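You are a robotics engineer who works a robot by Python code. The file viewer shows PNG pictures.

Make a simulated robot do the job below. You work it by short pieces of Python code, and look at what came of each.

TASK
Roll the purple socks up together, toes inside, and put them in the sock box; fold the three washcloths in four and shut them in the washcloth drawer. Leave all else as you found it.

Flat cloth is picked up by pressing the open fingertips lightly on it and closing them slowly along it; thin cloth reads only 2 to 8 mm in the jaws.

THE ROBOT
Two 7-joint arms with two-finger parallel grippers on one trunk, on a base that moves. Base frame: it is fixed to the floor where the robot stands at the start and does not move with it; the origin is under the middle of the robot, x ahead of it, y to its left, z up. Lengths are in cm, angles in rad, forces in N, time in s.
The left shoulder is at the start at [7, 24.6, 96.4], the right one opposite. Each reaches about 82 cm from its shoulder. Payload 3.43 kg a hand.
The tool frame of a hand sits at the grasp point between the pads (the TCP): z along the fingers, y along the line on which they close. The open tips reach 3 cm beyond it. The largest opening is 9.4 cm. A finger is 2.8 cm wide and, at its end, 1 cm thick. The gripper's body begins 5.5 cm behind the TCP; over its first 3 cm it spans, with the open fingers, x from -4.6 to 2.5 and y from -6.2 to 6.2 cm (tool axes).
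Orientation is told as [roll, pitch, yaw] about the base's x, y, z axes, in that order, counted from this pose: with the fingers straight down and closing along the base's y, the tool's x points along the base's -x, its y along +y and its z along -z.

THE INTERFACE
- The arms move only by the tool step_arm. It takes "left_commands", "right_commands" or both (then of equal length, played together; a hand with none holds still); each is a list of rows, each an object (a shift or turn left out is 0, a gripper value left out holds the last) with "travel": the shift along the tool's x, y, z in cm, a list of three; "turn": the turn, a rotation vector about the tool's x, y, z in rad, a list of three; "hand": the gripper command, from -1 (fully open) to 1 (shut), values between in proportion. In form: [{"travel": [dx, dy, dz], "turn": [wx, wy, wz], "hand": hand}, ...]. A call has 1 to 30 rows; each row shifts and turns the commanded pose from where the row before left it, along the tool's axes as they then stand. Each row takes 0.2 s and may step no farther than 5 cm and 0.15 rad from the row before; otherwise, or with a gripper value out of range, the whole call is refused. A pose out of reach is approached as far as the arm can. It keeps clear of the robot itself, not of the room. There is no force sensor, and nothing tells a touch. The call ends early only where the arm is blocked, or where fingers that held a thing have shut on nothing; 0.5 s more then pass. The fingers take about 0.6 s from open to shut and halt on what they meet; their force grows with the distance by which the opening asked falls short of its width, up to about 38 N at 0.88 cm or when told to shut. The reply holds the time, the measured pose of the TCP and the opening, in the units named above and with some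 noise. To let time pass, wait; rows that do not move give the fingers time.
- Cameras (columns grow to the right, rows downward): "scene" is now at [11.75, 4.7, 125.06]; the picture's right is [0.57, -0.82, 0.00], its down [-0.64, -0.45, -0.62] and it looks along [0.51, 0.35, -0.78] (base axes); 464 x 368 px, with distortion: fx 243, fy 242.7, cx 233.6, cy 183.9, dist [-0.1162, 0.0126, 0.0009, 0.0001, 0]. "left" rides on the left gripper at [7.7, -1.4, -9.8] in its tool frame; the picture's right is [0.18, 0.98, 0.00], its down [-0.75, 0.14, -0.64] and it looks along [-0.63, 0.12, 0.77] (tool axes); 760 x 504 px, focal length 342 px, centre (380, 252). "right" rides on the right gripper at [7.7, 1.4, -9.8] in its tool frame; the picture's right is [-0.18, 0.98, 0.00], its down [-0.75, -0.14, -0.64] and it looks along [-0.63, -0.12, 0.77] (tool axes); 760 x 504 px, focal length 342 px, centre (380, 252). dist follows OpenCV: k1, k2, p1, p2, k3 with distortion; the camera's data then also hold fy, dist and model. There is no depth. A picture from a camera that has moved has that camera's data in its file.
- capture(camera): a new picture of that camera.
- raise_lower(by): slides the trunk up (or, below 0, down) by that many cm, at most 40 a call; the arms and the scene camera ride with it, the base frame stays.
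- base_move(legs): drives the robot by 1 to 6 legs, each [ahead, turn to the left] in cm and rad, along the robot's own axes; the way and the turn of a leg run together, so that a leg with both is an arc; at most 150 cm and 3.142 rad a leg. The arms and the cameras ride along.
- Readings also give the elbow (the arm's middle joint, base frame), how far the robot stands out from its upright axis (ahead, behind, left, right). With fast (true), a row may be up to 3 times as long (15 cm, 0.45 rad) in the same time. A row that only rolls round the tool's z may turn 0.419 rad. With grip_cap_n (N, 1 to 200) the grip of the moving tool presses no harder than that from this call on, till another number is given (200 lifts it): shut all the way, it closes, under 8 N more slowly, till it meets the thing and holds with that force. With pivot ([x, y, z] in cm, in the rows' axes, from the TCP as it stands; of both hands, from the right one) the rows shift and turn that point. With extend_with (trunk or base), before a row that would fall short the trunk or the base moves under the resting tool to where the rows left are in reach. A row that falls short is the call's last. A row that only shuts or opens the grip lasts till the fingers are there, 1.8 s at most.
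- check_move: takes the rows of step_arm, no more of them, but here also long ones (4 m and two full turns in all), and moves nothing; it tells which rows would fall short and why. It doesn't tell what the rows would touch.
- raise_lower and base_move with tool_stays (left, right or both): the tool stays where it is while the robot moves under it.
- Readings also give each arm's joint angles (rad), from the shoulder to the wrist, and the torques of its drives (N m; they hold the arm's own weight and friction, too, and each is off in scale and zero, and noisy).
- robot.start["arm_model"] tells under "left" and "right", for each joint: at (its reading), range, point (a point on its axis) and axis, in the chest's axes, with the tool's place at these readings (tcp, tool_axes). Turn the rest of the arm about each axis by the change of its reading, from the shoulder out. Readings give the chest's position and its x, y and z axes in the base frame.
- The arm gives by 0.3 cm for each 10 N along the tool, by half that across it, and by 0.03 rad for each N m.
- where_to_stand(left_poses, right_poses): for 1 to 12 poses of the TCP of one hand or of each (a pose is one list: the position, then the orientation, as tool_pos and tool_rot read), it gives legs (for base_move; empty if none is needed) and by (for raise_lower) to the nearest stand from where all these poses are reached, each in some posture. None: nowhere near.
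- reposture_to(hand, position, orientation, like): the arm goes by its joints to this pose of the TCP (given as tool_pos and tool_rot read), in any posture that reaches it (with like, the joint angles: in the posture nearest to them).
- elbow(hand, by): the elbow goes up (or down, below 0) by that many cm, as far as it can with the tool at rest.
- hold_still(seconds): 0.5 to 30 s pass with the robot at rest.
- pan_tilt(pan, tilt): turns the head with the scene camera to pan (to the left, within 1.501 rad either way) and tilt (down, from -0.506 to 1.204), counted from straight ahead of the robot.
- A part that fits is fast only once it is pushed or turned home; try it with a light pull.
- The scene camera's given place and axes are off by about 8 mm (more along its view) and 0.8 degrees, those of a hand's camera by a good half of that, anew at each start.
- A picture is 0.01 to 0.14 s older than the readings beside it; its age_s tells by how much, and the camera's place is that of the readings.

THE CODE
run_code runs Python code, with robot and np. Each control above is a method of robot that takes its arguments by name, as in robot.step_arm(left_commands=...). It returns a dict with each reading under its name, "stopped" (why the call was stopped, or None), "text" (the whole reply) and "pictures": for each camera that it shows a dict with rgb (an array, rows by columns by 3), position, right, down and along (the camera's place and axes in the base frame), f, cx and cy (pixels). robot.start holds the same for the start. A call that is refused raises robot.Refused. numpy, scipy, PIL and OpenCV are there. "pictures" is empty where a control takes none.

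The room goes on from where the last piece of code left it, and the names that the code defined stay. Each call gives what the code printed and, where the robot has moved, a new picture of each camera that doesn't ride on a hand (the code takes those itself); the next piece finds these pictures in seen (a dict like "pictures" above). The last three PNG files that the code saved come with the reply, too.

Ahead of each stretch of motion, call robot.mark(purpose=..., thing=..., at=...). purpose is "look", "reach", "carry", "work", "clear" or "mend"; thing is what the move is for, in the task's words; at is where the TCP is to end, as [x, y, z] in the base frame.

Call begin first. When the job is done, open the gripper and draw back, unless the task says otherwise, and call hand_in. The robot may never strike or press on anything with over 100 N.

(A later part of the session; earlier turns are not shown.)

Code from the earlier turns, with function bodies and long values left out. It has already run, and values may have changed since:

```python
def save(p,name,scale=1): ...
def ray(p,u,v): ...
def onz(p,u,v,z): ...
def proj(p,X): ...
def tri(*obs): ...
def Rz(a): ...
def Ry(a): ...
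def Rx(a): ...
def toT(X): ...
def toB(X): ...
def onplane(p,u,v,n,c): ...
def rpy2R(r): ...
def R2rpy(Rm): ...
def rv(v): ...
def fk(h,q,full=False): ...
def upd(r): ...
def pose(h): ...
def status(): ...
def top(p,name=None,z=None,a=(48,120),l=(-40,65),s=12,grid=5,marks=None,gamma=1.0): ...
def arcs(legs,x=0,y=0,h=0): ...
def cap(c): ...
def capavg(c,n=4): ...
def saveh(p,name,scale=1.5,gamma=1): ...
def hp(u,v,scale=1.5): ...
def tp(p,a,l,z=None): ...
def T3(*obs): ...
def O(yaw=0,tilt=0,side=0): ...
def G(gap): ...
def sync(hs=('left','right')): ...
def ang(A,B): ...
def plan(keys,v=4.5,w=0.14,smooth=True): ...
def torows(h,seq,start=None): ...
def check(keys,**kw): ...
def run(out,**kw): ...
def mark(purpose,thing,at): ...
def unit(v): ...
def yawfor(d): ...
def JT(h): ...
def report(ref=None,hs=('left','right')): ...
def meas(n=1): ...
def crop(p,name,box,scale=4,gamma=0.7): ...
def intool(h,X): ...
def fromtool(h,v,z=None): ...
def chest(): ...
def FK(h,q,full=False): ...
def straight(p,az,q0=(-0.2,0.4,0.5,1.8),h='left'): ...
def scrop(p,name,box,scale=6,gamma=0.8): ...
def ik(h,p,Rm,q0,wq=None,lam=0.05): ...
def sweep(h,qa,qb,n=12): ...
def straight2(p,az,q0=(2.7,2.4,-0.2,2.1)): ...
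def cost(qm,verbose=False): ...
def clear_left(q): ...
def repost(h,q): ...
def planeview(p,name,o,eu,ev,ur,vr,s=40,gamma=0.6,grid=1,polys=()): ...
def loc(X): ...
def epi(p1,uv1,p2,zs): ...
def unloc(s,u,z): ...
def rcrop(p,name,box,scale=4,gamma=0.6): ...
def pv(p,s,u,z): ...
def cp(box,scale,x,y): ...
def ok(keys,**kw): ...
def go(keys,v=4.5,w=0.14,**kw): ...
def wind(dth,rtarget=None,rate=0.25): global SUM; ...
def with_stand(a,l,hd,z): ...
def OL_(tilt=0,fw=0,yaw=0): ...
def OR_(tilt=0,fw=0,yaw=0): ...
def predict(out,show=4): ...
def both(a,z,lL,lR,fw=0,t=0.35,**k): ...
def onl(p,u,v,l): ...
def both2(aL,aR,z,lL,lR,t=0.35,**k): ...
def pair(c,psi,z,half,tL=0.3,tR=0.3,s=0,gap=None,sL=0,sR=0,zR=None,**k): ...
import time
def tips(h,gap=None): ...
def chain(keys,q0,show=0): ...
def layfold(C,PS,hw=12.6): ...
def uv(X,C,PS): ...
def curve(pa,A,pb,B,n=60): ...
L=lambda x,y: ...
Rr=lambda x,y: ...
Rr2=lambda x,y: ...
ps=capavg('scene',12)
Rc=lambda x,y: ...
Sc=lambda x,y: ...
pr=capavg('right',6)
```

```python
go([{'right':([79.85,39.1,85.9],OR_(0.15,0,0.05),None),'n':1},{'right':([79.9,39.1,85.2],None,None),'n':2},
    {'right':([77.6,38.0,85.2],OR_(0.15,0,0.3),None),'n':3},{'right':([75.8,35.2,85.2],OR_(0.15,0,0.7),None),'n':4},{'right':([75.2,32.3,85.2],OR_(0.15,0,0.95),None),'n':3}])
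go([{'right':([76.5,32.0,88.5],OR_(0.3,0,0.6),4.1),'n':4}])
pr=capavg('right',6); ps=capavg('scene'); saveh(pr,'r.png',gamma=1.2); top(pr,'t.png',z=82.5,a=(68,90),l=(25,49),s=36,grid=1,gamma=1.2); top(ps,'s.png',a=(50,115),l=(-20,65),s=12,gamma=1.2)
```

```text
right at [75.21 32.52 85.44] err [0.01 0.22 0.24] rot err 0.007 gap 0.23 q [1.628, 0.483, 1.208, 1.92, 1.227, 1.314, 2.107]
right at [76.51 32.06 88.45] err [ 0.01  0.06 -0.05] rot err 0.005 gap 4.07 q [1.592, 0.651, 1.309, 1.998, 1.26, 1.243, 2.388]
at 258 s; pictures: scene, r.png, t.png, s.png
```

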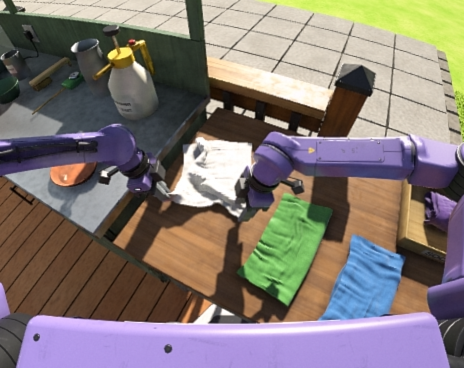

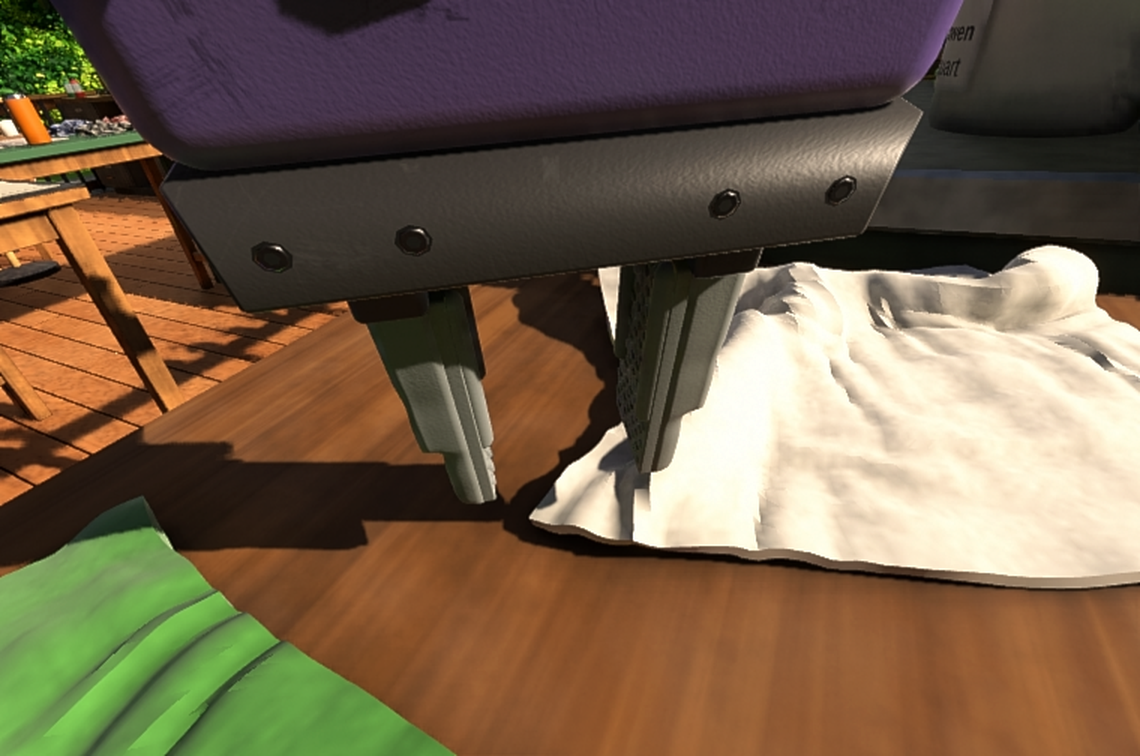

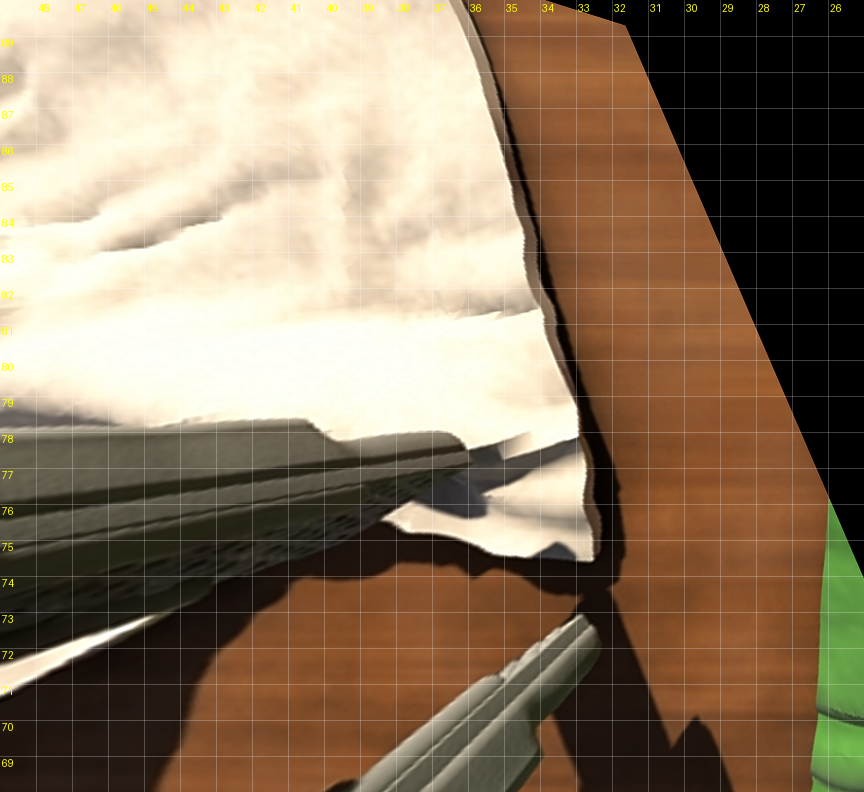

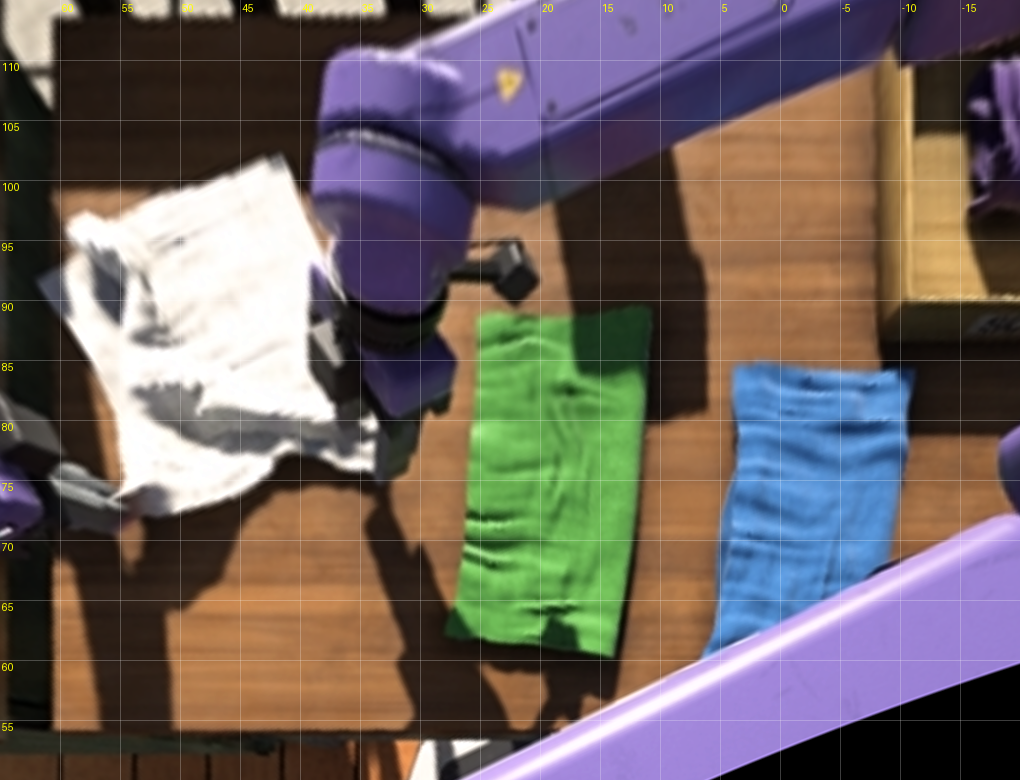

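```python
mark('reach','white washcloth',[77.2,33.8,85.3])
go([{'right':([77.2,33.7,86.4],OR_(0.3,0,0.15),4.1),'n':4},{'right':([77.2,33.75,85.3],None,None),'n':2},{'right':(None,None,0.0),'n':8},{'right':(None,None,0.0),'n':1}])
pr=capavg('right'); saveh(pr,'r.png',gamma=1.0)
for C,PS in (((76,37.5),1.4),((78,38),1.35),((79,38),1.3),((77,38),1.2)):
    lift=[pair((76,44.5),0.45,95,11.0,0.28,0.28),pair((79,44),0.85,104,11.5,0.25,0.25)]
    print(C,PS,ok(lift+layfold(C,PS,12.2)))
```

```text
right at [77.22 33.8  85.55] err [0.02 0.05 0.25] rot err 0.009 gap 0.69 q [1.515, 0.602, 1.3, 1.988, 1.018, 1.19, 2.985]
(76, 37.5) 1.4 True
(78, 38) 1.35 True
(79, 38) 1.3 True
(77, 38) 1.2 True
at 266 s; pictures: scene, r.png
```

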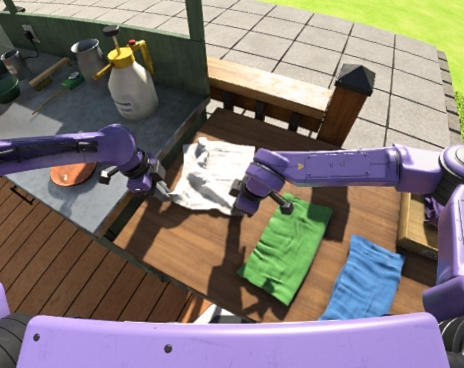

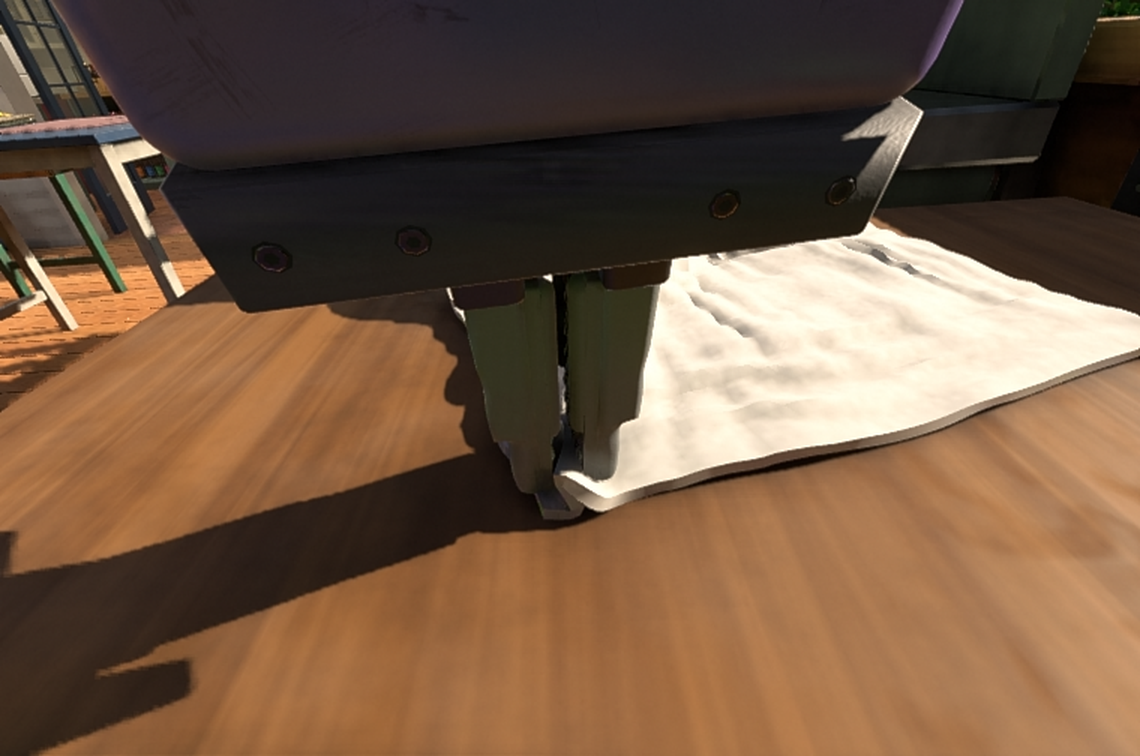

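```python
for C,PS in (((73.5,37),1.45),((75,37),1.45),((76,37.5),1.4)):
    lift=[pair((76,44.5),0.45,95,11.0,0.28,0.28,v=3.5),pair((78,44),0.85,104,11.5,0.25,0.25,v=3.5)]
    good=ok(lift+layfold(C,PS,12.2)+[pair(C,PS,86.6,12.3,s=8.5),pair(C,PS,91,12.3,s=9)]); print(C,PS,good)
    if good: break
mark('work','white washcloth',pair(C,PS,114,12.0,0.2,0.2,s=5.5)['left'][0])
okk=go(lift+[pair(C,PS,114,12.0,0.2,0.2,s=5.5,v=3.5,w=0.11)])
time.sleep(1.5)
ps=cap('scene');pl=cap('left');pr=cap('right')
scrop(ps,'s.png',(100,60,350,310),scale=4,gamma=1); saveh(pl,'l.png',gamma=0.9);saveh(pr,'r.png',gamma=0.9)
```

```text
CHECK: left hand would fall short: row 17, 22, 23, 24, 25, 26, 27, 28 (row 17: joint 4 at its end (1 is at the shoulder); short by 2.4 cm and 0.0 rad; the last pose is in reach with the trunk moved by 5.0 cm; with extend_with the robot looks for a place from which the rows are in reach)
(73.5, 37) 1.45 False
CHECK: left hand would fall short: row 24, 25, 26 (row 24: joint 4 at its end (1 is at the shoulder); short by 1.2 cm and 0.017 rad; another posture of the arm reaches the last pose; with extend_with the robot looks for a place from which the rows are in reach)
(75, 37) 1.45 False
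(76, 37.5) 1.4 True
left at [ 65.2   45.15 114.05] err [0.09 0.19 0.05] rot err 0.005 gap 0.41 q [2.742, 0.86, 0.986, 2.232, -0.422, -1.567, 0.965]
right at [ 88.83  40.89 113.94] err [ 0.07  0.01 -0.06] rot err 0.005 gap 0.39 q [2.039, 0.08, 1.292, 0.892, 1.545, 2.131, 0.695]
at 271 s; pictures: scene, s.png, l.png, r.png
```

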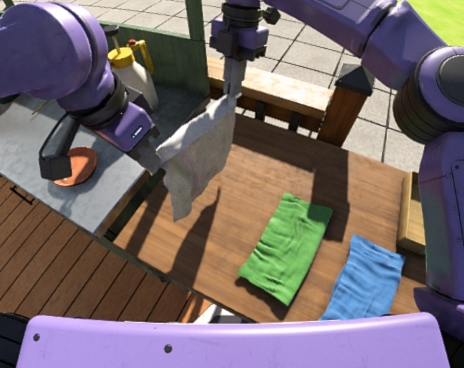

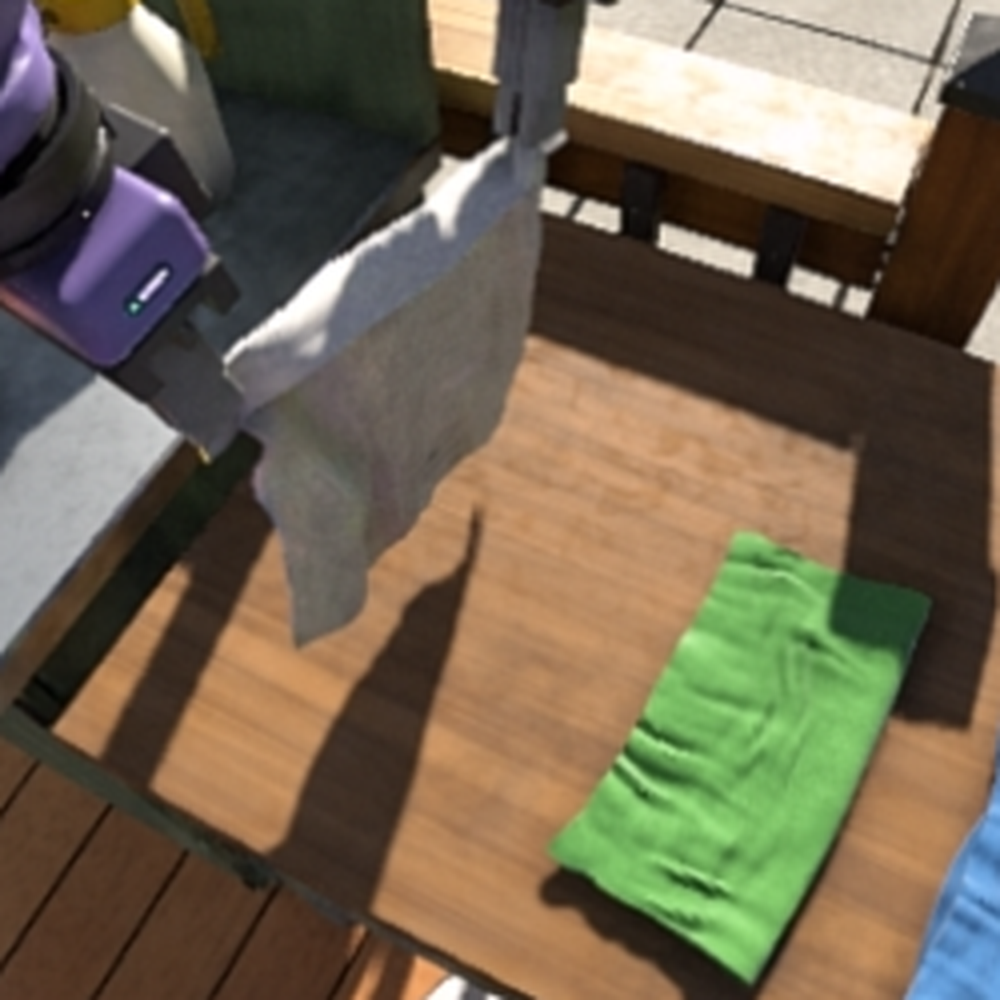

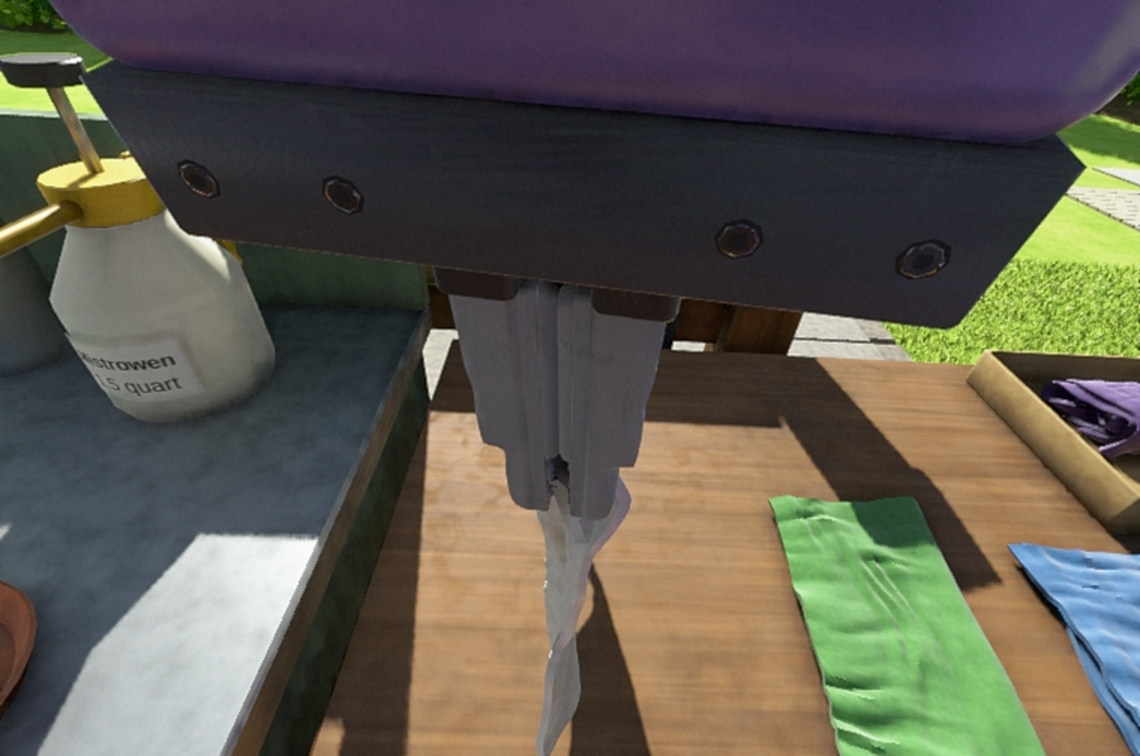

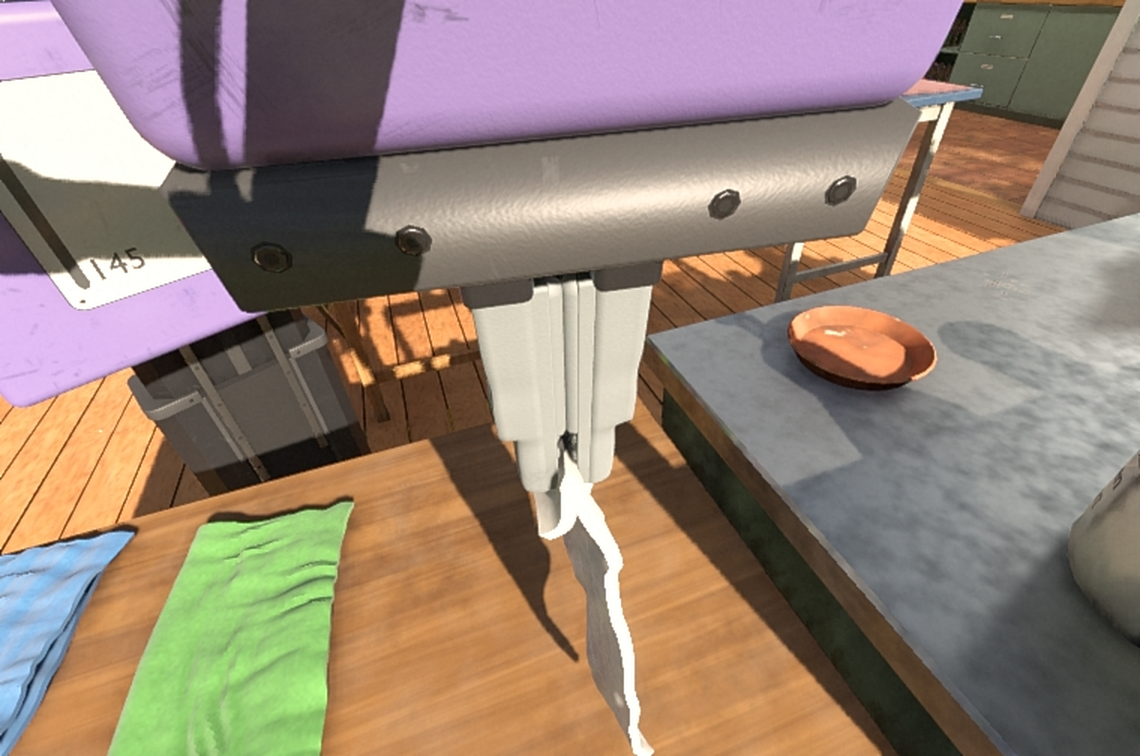

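```python
mark('work','white washcloth',pair(C,PS,96,12.2,0.2,0.2,s=-11.5)['left'][0])
go([pair(C,PS,z,12.2,0.2,0.2,s=s,v=3) for s,z in ((5.8,111.5),(4.7,108.5),(2,105.8),(-4,101.8),(-11.5,95.8))])
ps=capavg('scene');pl=capavg('left');pr=capavg('right')
top(ps,'s.png',a=(50,115),l=(-20,65),s=12,gamma=1.2); saveh(pl,'l.png',gamma=1.1);saveh(pr,'r.png',gamma=1.1)
```

```text
left at [61.97 28.38 95.95] err [-0.05  0.14  0.15] rot err 0.007 gap 0.41 q [2.475, 0.182, 1.082, 2.431, -1.065, -0.859, 1.583]
right at [85.97 24.17 95.72] err [-0.1   0.08 -0.08] rot err 0.005 gap 0.39 q [1.841, 0.784, 1.241, 1.84, 1.431, 1.655, 1.096]
at 274 s; pictures: scene, s.png, l.png, r.png
```

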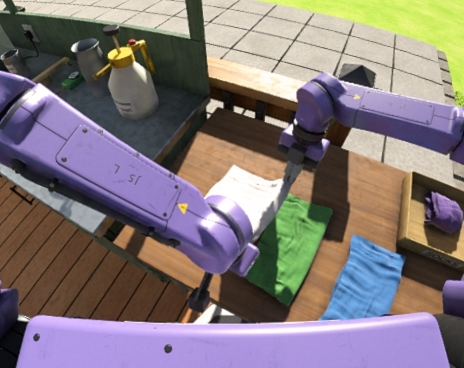

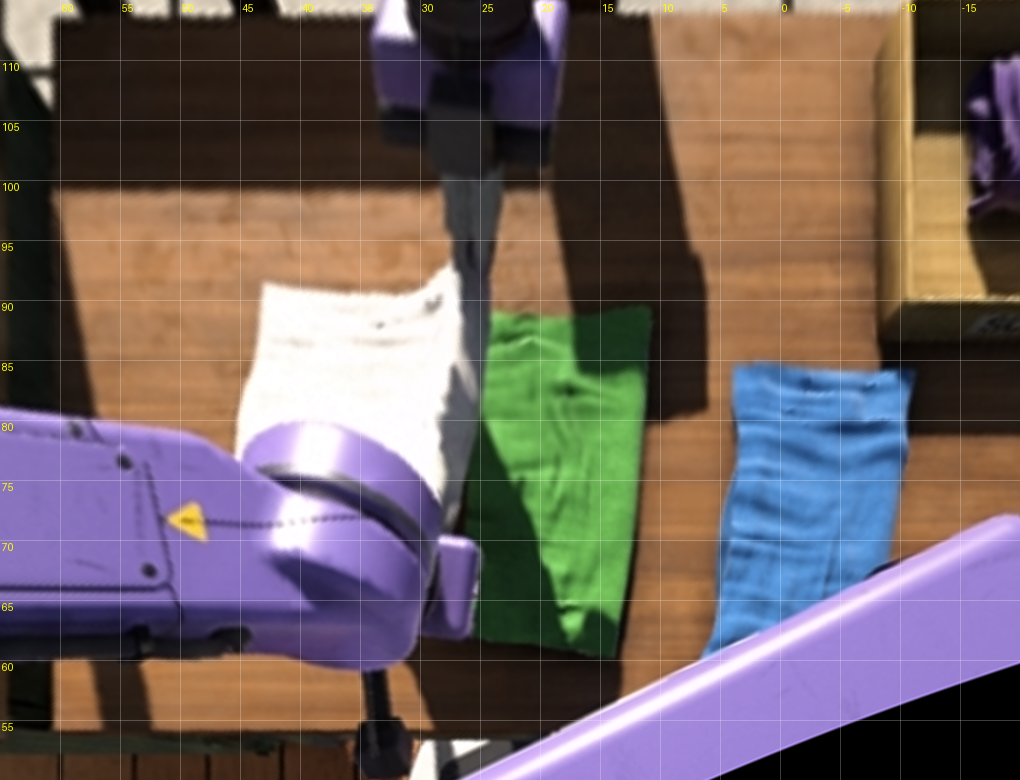

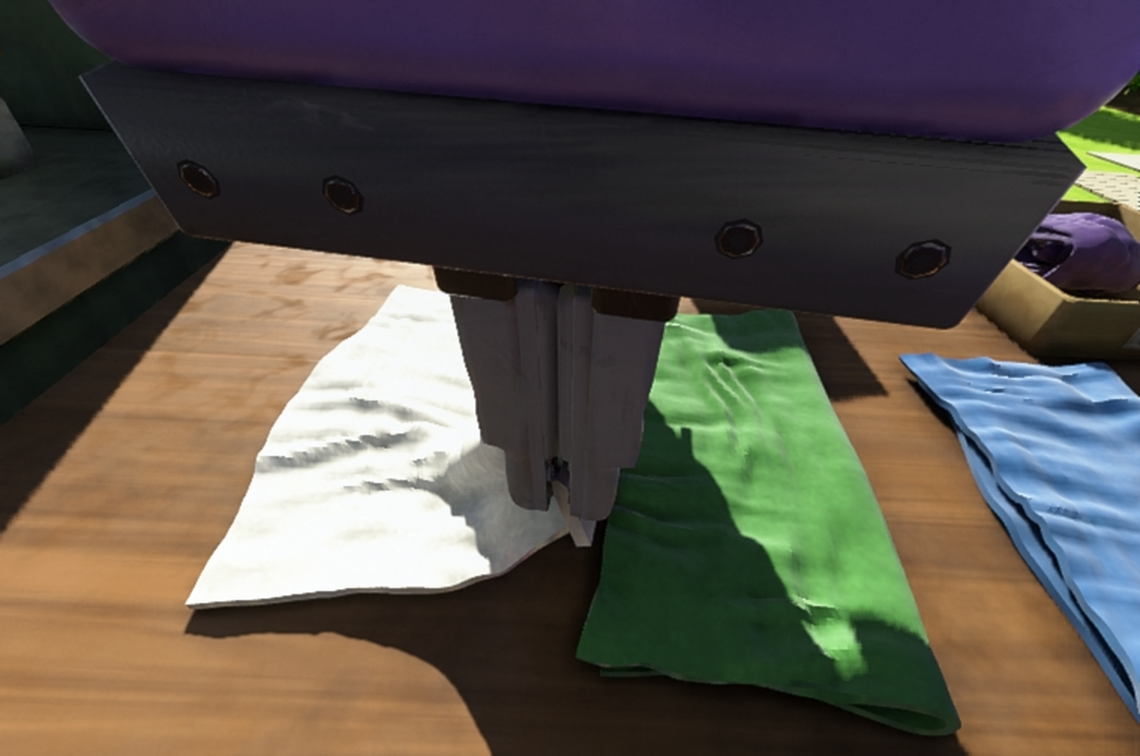

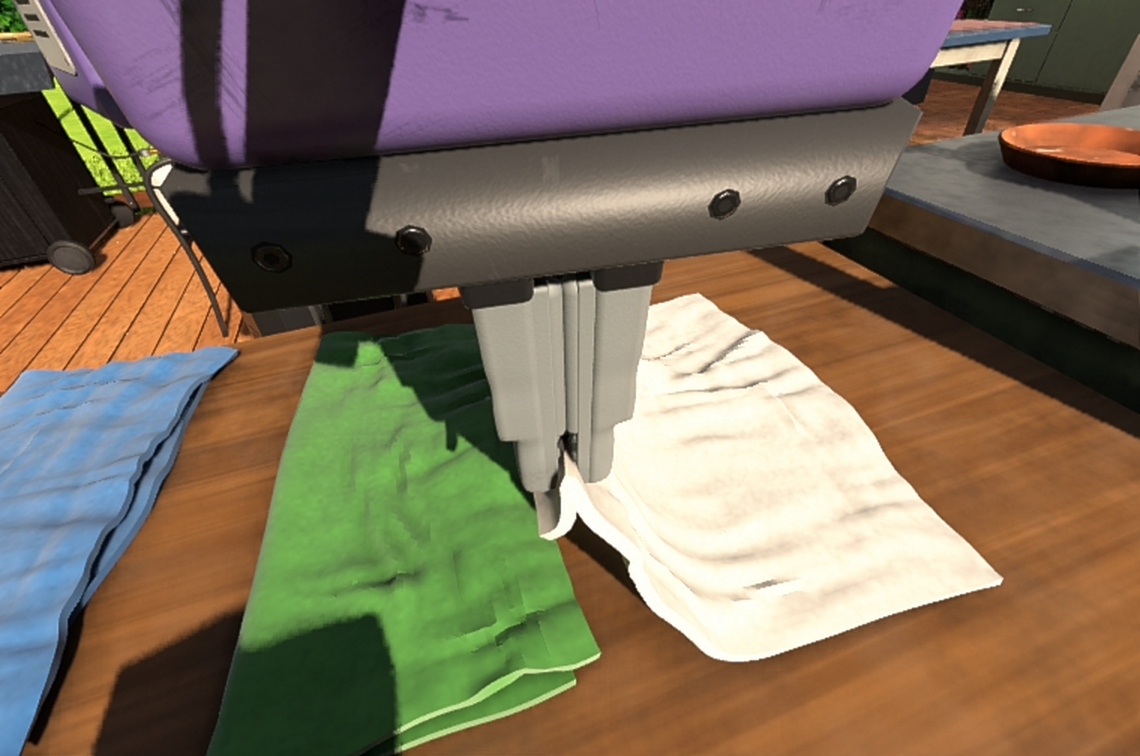

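```python
cl=toT(onz(pl,*hp(187,604),82.4)); cr=toT(onz(pr,*hp(1002,580),82.4))
tl=T3((pl,*hp(187,604)),(pr,*hp(697,294))); tr=T3((pr,*hp(1002,580)),(pl,*hp(398,285)))
print(cl,tl,uv(cl,C,PS),uv(tl[0],C,PS)); print(cr,tr,uv(cr,C,PS),uv(tr[0],C,PS))
print('far edge',[uv(toT(onz(pl,*hp(*x),82.45)),C,PS) for x in ((232,520),(258,455),(300,385),(340,343))])
print('side L',[uv(toT(onz(pl,*hp(*x),82.4)),C,PS) for x in ((300,596),(420,590))],'side R',[uv(toT(onz(pr,*hp(*x),82.4)),C,PS) for x in ((870,622),(750,657))])
```

```text
[63.18 43.86 82.4 ] (array([63.07, 43.52, 82.34]), [0.32, 0.32]) [ 4.09 13.72] [ 3.73 13.77]
[90.05 42.   82.4 ] (array([90.12, 42.  , 82.73]), [0.23, 0.23]) [  6.82 -13.08] [  6.84 -13.15]
far edge [array([5.04, 9.67]), array([6.5 , 5.66]), array([ 7.73, -0.21]), array([ 7.7 , -5.03])]
side L [array([-0.27, 12.46]), array([-5.17, 11.17])] side R [array([  0.24, -13.62]), array([ -5.11, -13.95])]
at 274 s; pictures: none, as the robot has not moved
```

```python
U=np.array([np.cos(PS),np.sin(PS),0]); V=np.array([-np.sin(PS),np.cos(PS),0]); C3=np.array([C[0],C[1],0])
def onplane(p,u,v,n,d):
    o,dd=ray(p,u,v); o=toT(o); dd=toT(dd); X=o+dd*(d-(o-C3)@n)/(dd@n); return np.round([(X-C3)@U,(X-C3)@V,X[2]],1)
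for nm,(x,y) in {'hem top L':(228,358),'hem low L':(247,415),'top M':(380,232),'low M':(400,292),'top R':(505,140),'low R':(535,192),'corner L':(298,647),'bottom M':(400,545),'corner R':(490,440),'tipL':(215,457),'tipR':(530,160)}.items():
    print(nm,onplane(ps,100+x/4-.5,60+y/4-.5,U,5.9))
crop(pl,'l.png',(470,420,660,610),scale=8,gamma=0.55); crop(pr,'r.png',(480,400,670,590),scale=8,gamma=1.0)
```

```text
hem top L [  5.9   9.9 113.3]
hem low L [  5.9  10.  109.7]
top M [  5.9   0.6 113. ]
low M [  5.9  -0.1 108.7]
top R [  5.9  -8.7 112.3]
low R [  5.9 -11.2 107.3]
corner L [ 5.9 12.7 90.1]
bottom M [ 5.9  3.4 89.2]
corner R [ 5.9 -6.1 89.9]
tipL [  5.9  12.2 109. ]
tipR [  5.9 -10.8 109.8]
at 274 s; pictures: l.png, r.png
```

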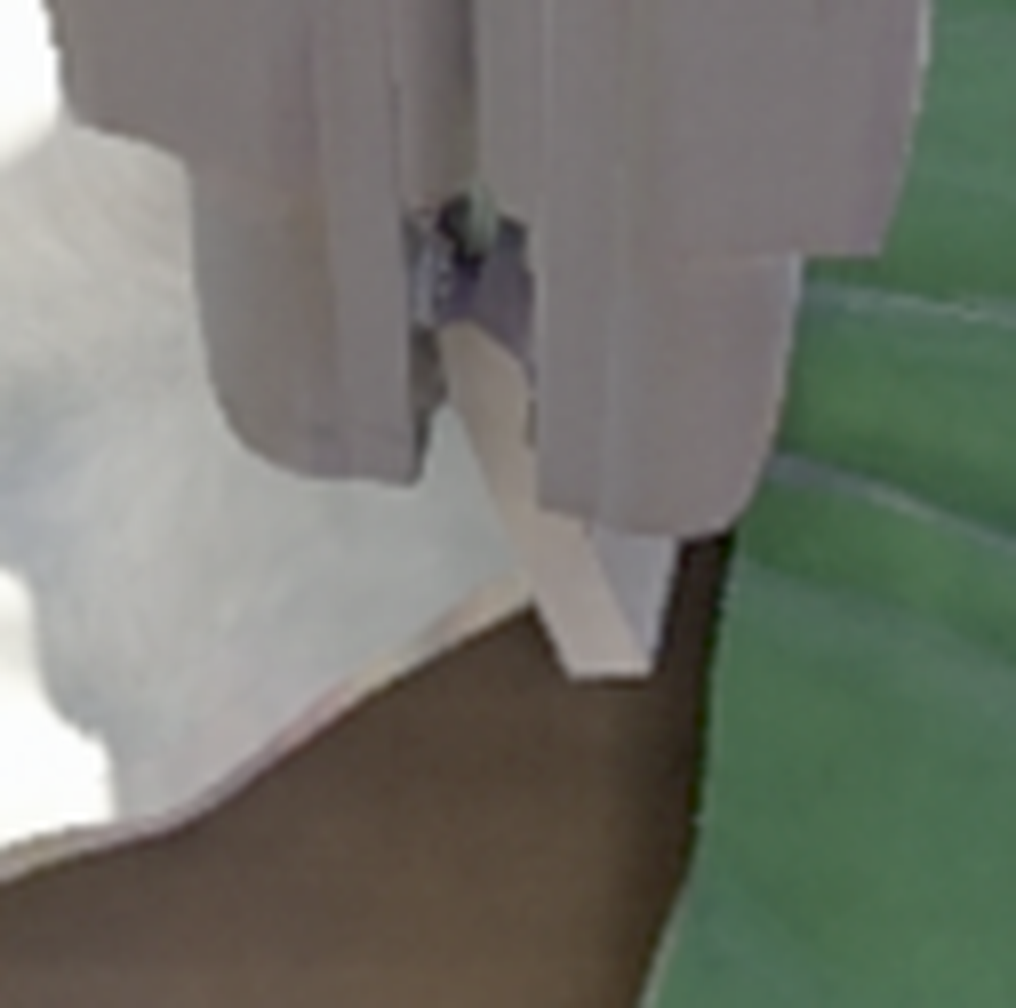

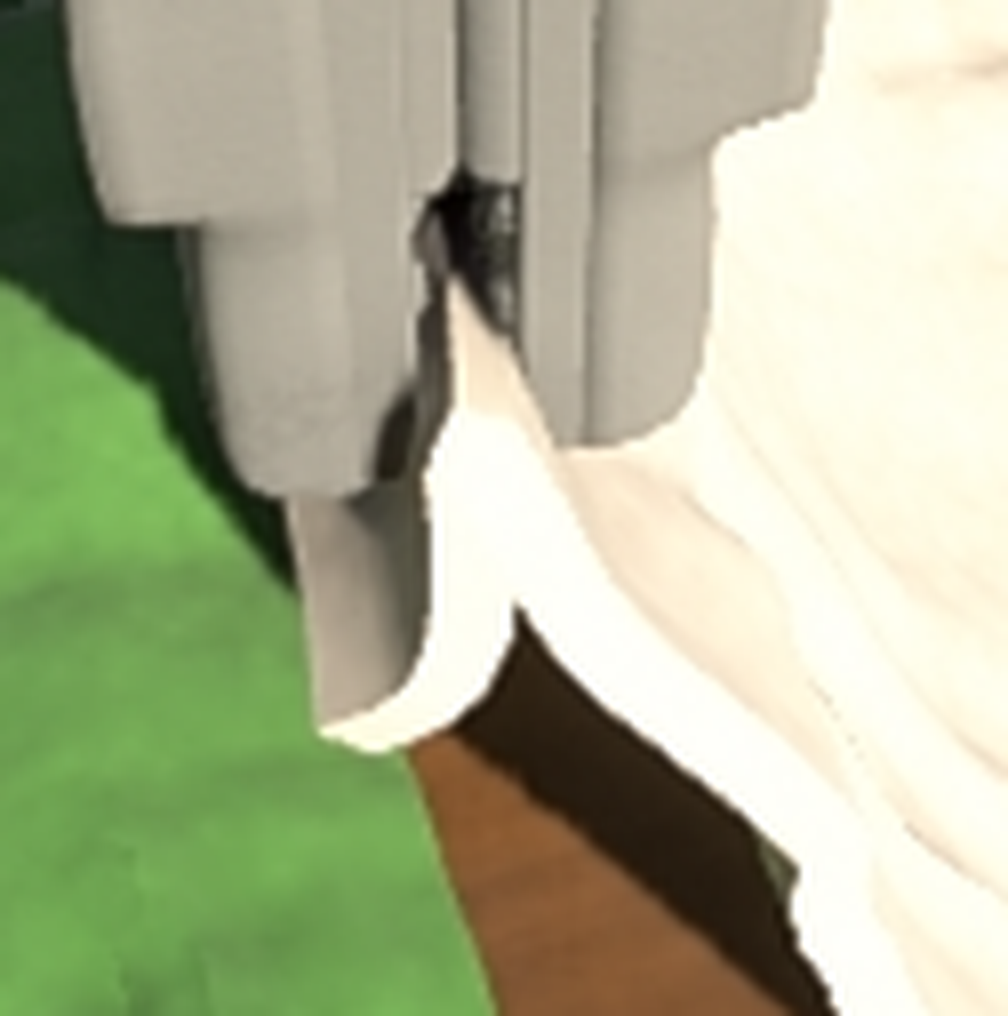

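```python
keys=[pair(C,PS,z,hw,tl_,tr_,s=0,sL=sl,sR=sr,v=3) for sl,sr,z,hw,tl_,tr_ in ((-8.3,-6.8,95.0,(11.8,12.2),0.08,0.2),(-5.5,-3,92.5,(11.5,12.3),-0.05,0.25),(-3,0.4,89.7,(11.4,12.3),-0.1,0.3),(-1.4,2.5,86.75,(11.4,12.3),-0.1,0.3))]
mark('work','white washcloth',keys[-1]['left'][0])
go(keys)
ps=capavg('scene');pl=capavg('left');pr=capavg('right')
top(ps,'s.png',a=(50,115),l=(-20,65),s=12,gamma=1.2); saveh(pl,'l.png',gamma=1.1);saveh(pr,'r.png',gamma=1.1)
```

```text
left at [64.46 38.11 86.9 ] err [-0.07  0.05  0.15] rot err 0.008 gap 0.41 q [2.149, 0.302, 0.791, 2.199, -0.991, -1.009, 1.162]
right at [88.43 37.93 86.8 ] err [-0.12  0.06  0.05] rot err 0.002 gap 0.39 q [1.564, 0.258, 1.274, 1.148, 1.531, 1.587, 0.948]
at 276 s; pictures: scene, s.png, l.png, r.png
```

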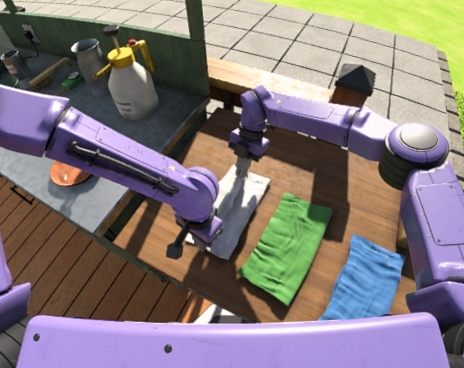

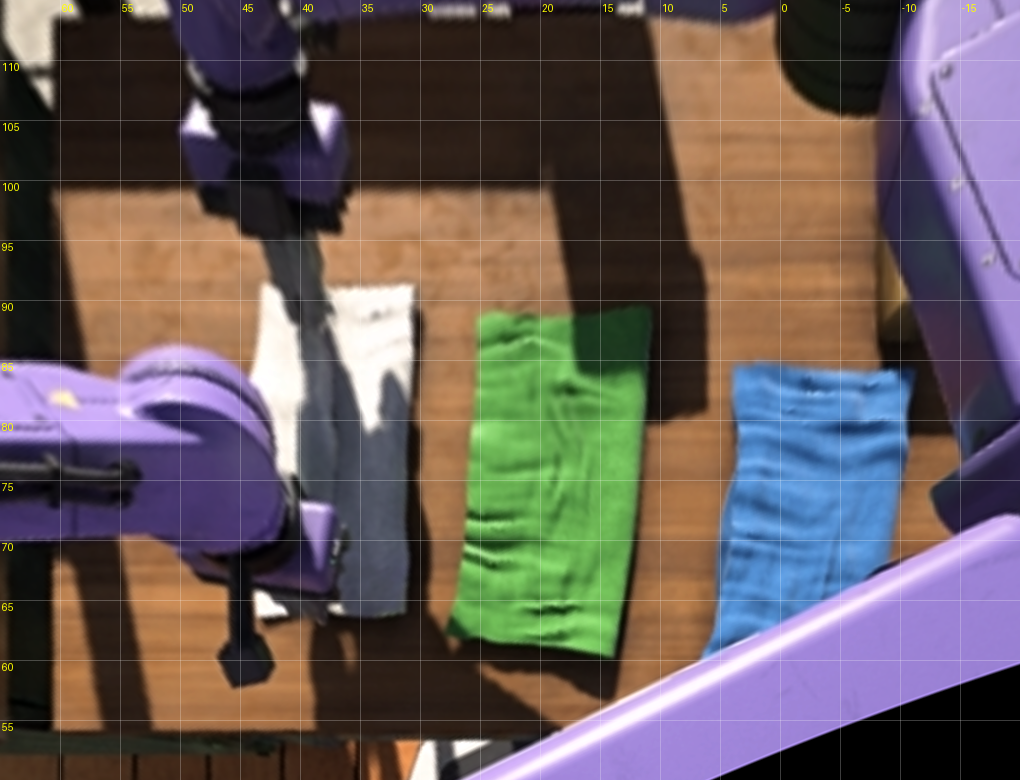

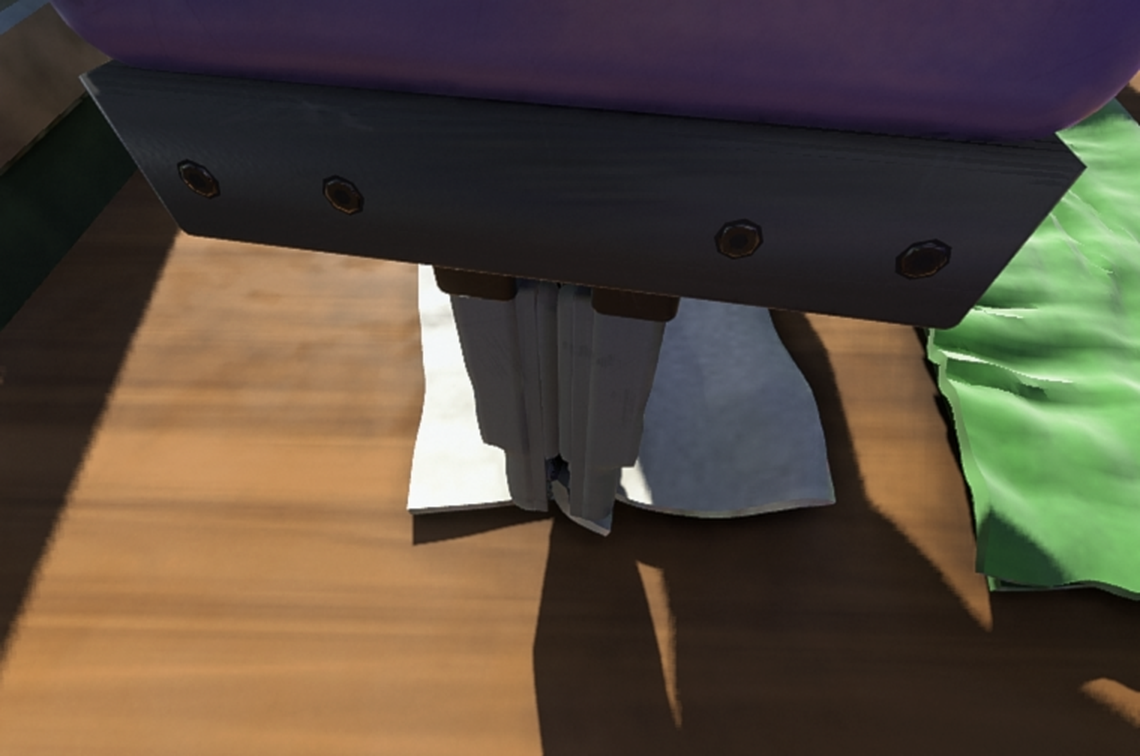

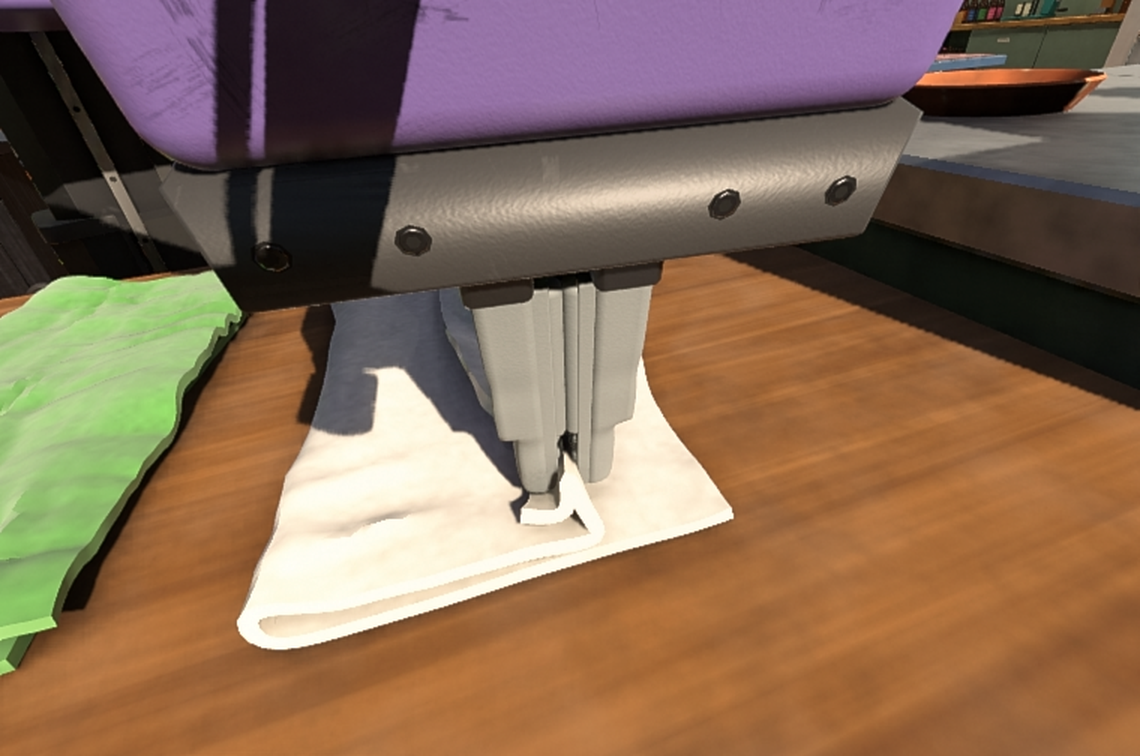

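```python
print('L corner',uv(toT(onz(pl,*hp(408,513),82.5)),C,PS),'fold',uv(toT(onz(pl,*hp(834,502),83.0)),C,PS),uv(toT(onz(pl,*hp(810,385),83.0)),C,PS))
print('R corner',uv(toT(onz(pr,*hp(732,514),82.4)),C,PS),'fold',uv(toT(onz(pr,*hp(238,625),82.7)),C,PS),'bulge',uv(toT(onz(pr,*hp(604,535),83.1)),C,PS))
keys=[pair(C,PS,86.8,(11.4,12.3),-0.1,0.3,sL=0.0,sR=3.9,gap=3.2,n=3),pair(C,PS,86.4,(11.2,12.1),-0.05,0.3,sL=1.5,sR=5.4,gap=3.2,zR=86.55,n=2),pair(C,PS,86.4,(11.2,12.1),0.0,0.3,sL=5.7,sR=8.3,gap=3.2,zR=86.6,n=4),pair(C,PS,91,(11.2,12.1),0.0,0.3,sL=6,sR=8.5,gap=3.2,n=2)]
print(ok(keys))
```

```text
L corner [ 3.09 13.76] fold [-9.27 11.37] [-8.9   7.28]
R corner [  6.8  -13.13] fold [ -6.05 -14.  ] bulge [  2.97 -13.63]
True
at 276 s; pictures: scene
```

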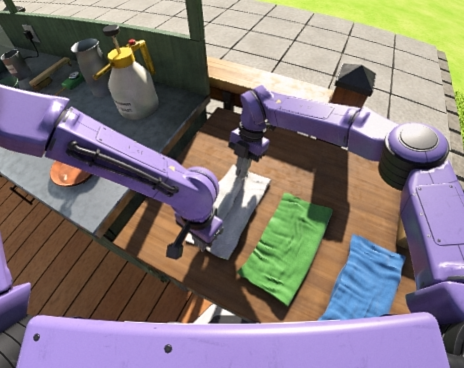

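```python
keys=[pair(C,PS,86.8,(11.4,12.3),-0.1,0.3,sL=0.0,sR=3.9,gap=3.2,n=3),pair(C,PS,86.4,(11.2,12.1),-0.05,0.3,sL=1.5,sR=5.4,gap=3.2,zR=86.65,n=2),pair(C,PS,86.4,(11.2,12.1),0.0,0.3,sL=5.9,sR=8.6,gap=3.2,zR=86.7,n=4),pair(C,PS,91,(11.2,12.1),0.0,0.3,sL=6,sR=8.6,gap=3.2,n=2)]
mark('clear','white washcloth',keys[-1]['left'][0])
go(keys)
ps=capavg('scene');pl=capavg('left');pr=capavg('right')
top(ps,'s.png',a=(50,115),l=(-20,65),s=12,gamma=1.3); saveh(pl,'l.png',gamma=1.2);saveh(pr,'r.png',gamma=1.2)
```

```text
left at [66.01 45.42 91.04] err [0.03 0.11 0.04] rot err 0.006 gap 3.22 q [2.286, 0.585, 0.71, 2.251, -1.004, -1.073, 0.972]
right at [89.45 43.98 90.9 ] err [ 0.07  0.06 -0.1 ] rot err 0.003 gap 3.2 q [1.592, -0.002, 1.278, 0.77, 1.559, 1.745, 0.787]
at 279 s; pictures: scene, s.png, l.png, r.png
```

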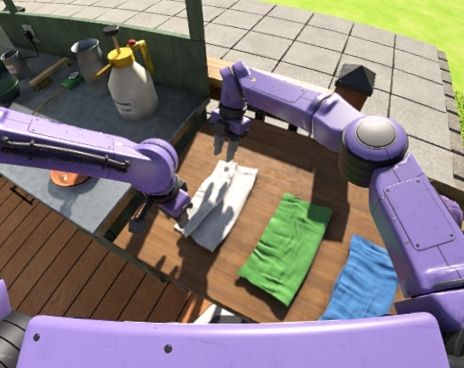

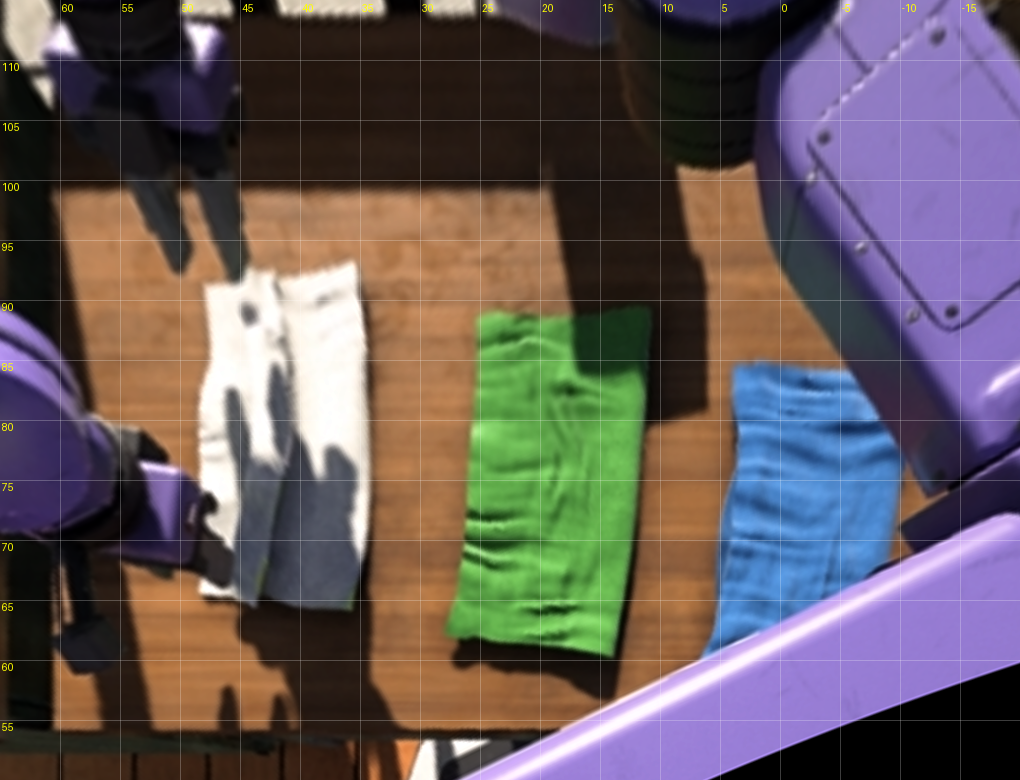

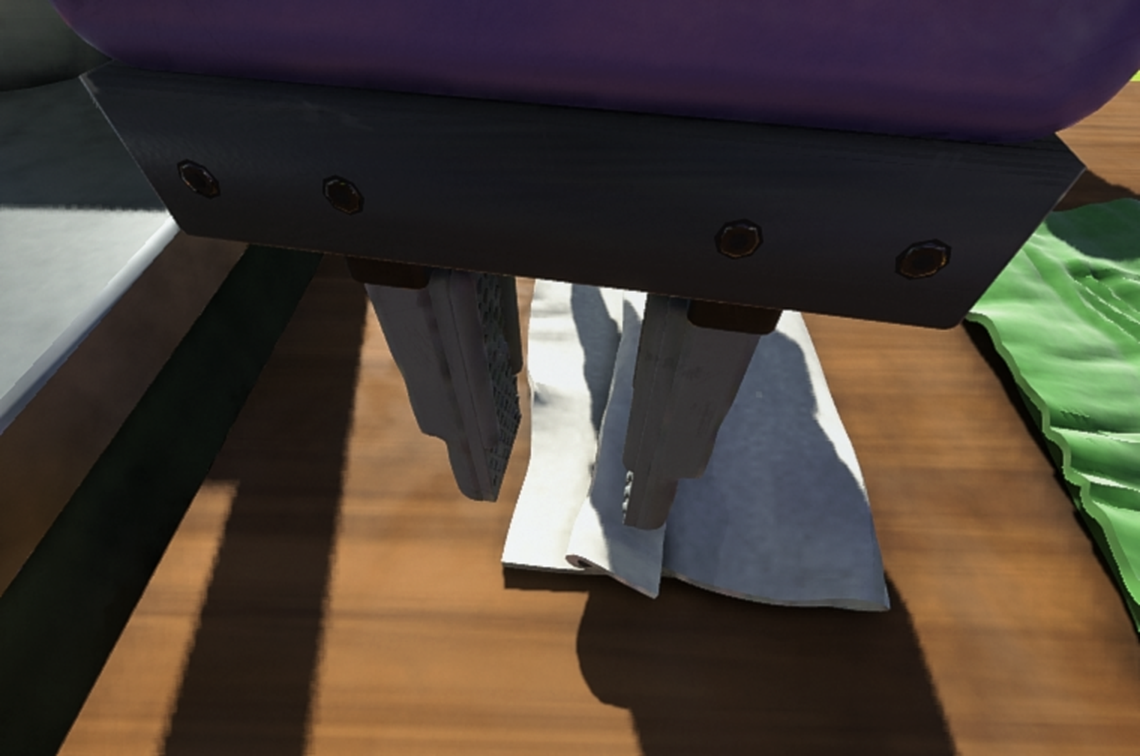

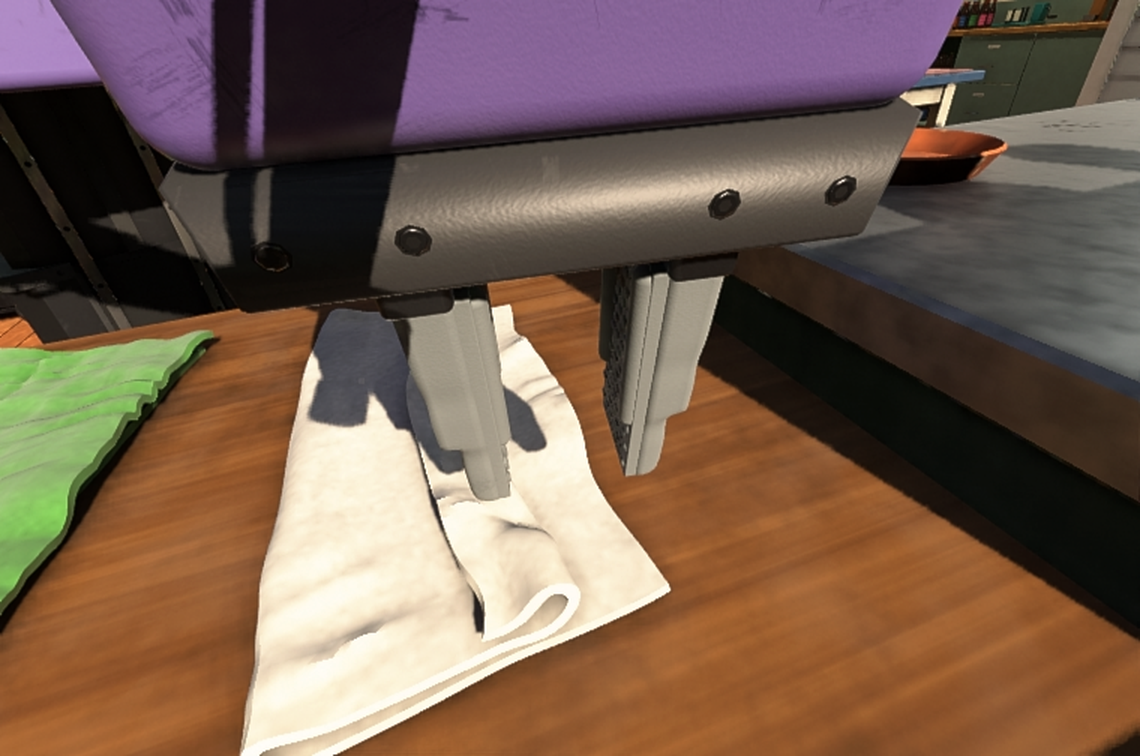

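```python
top(pl,'l.png',z=83.0,a=(60,95),l=(30,53),s=30,grid=1,gamma=1.3)
top(pr,'r.png',z=83.0,a=(60,95),l=(30,53),s=30,grid=1,gamma=1.6)
top(ps,'s.png',z=83.0,a=(60,95),l=(30,53),s=30,grid=1,gamma=1.8)
```

```text
at 279 s; pictures: l.png, r.png, s.png
```

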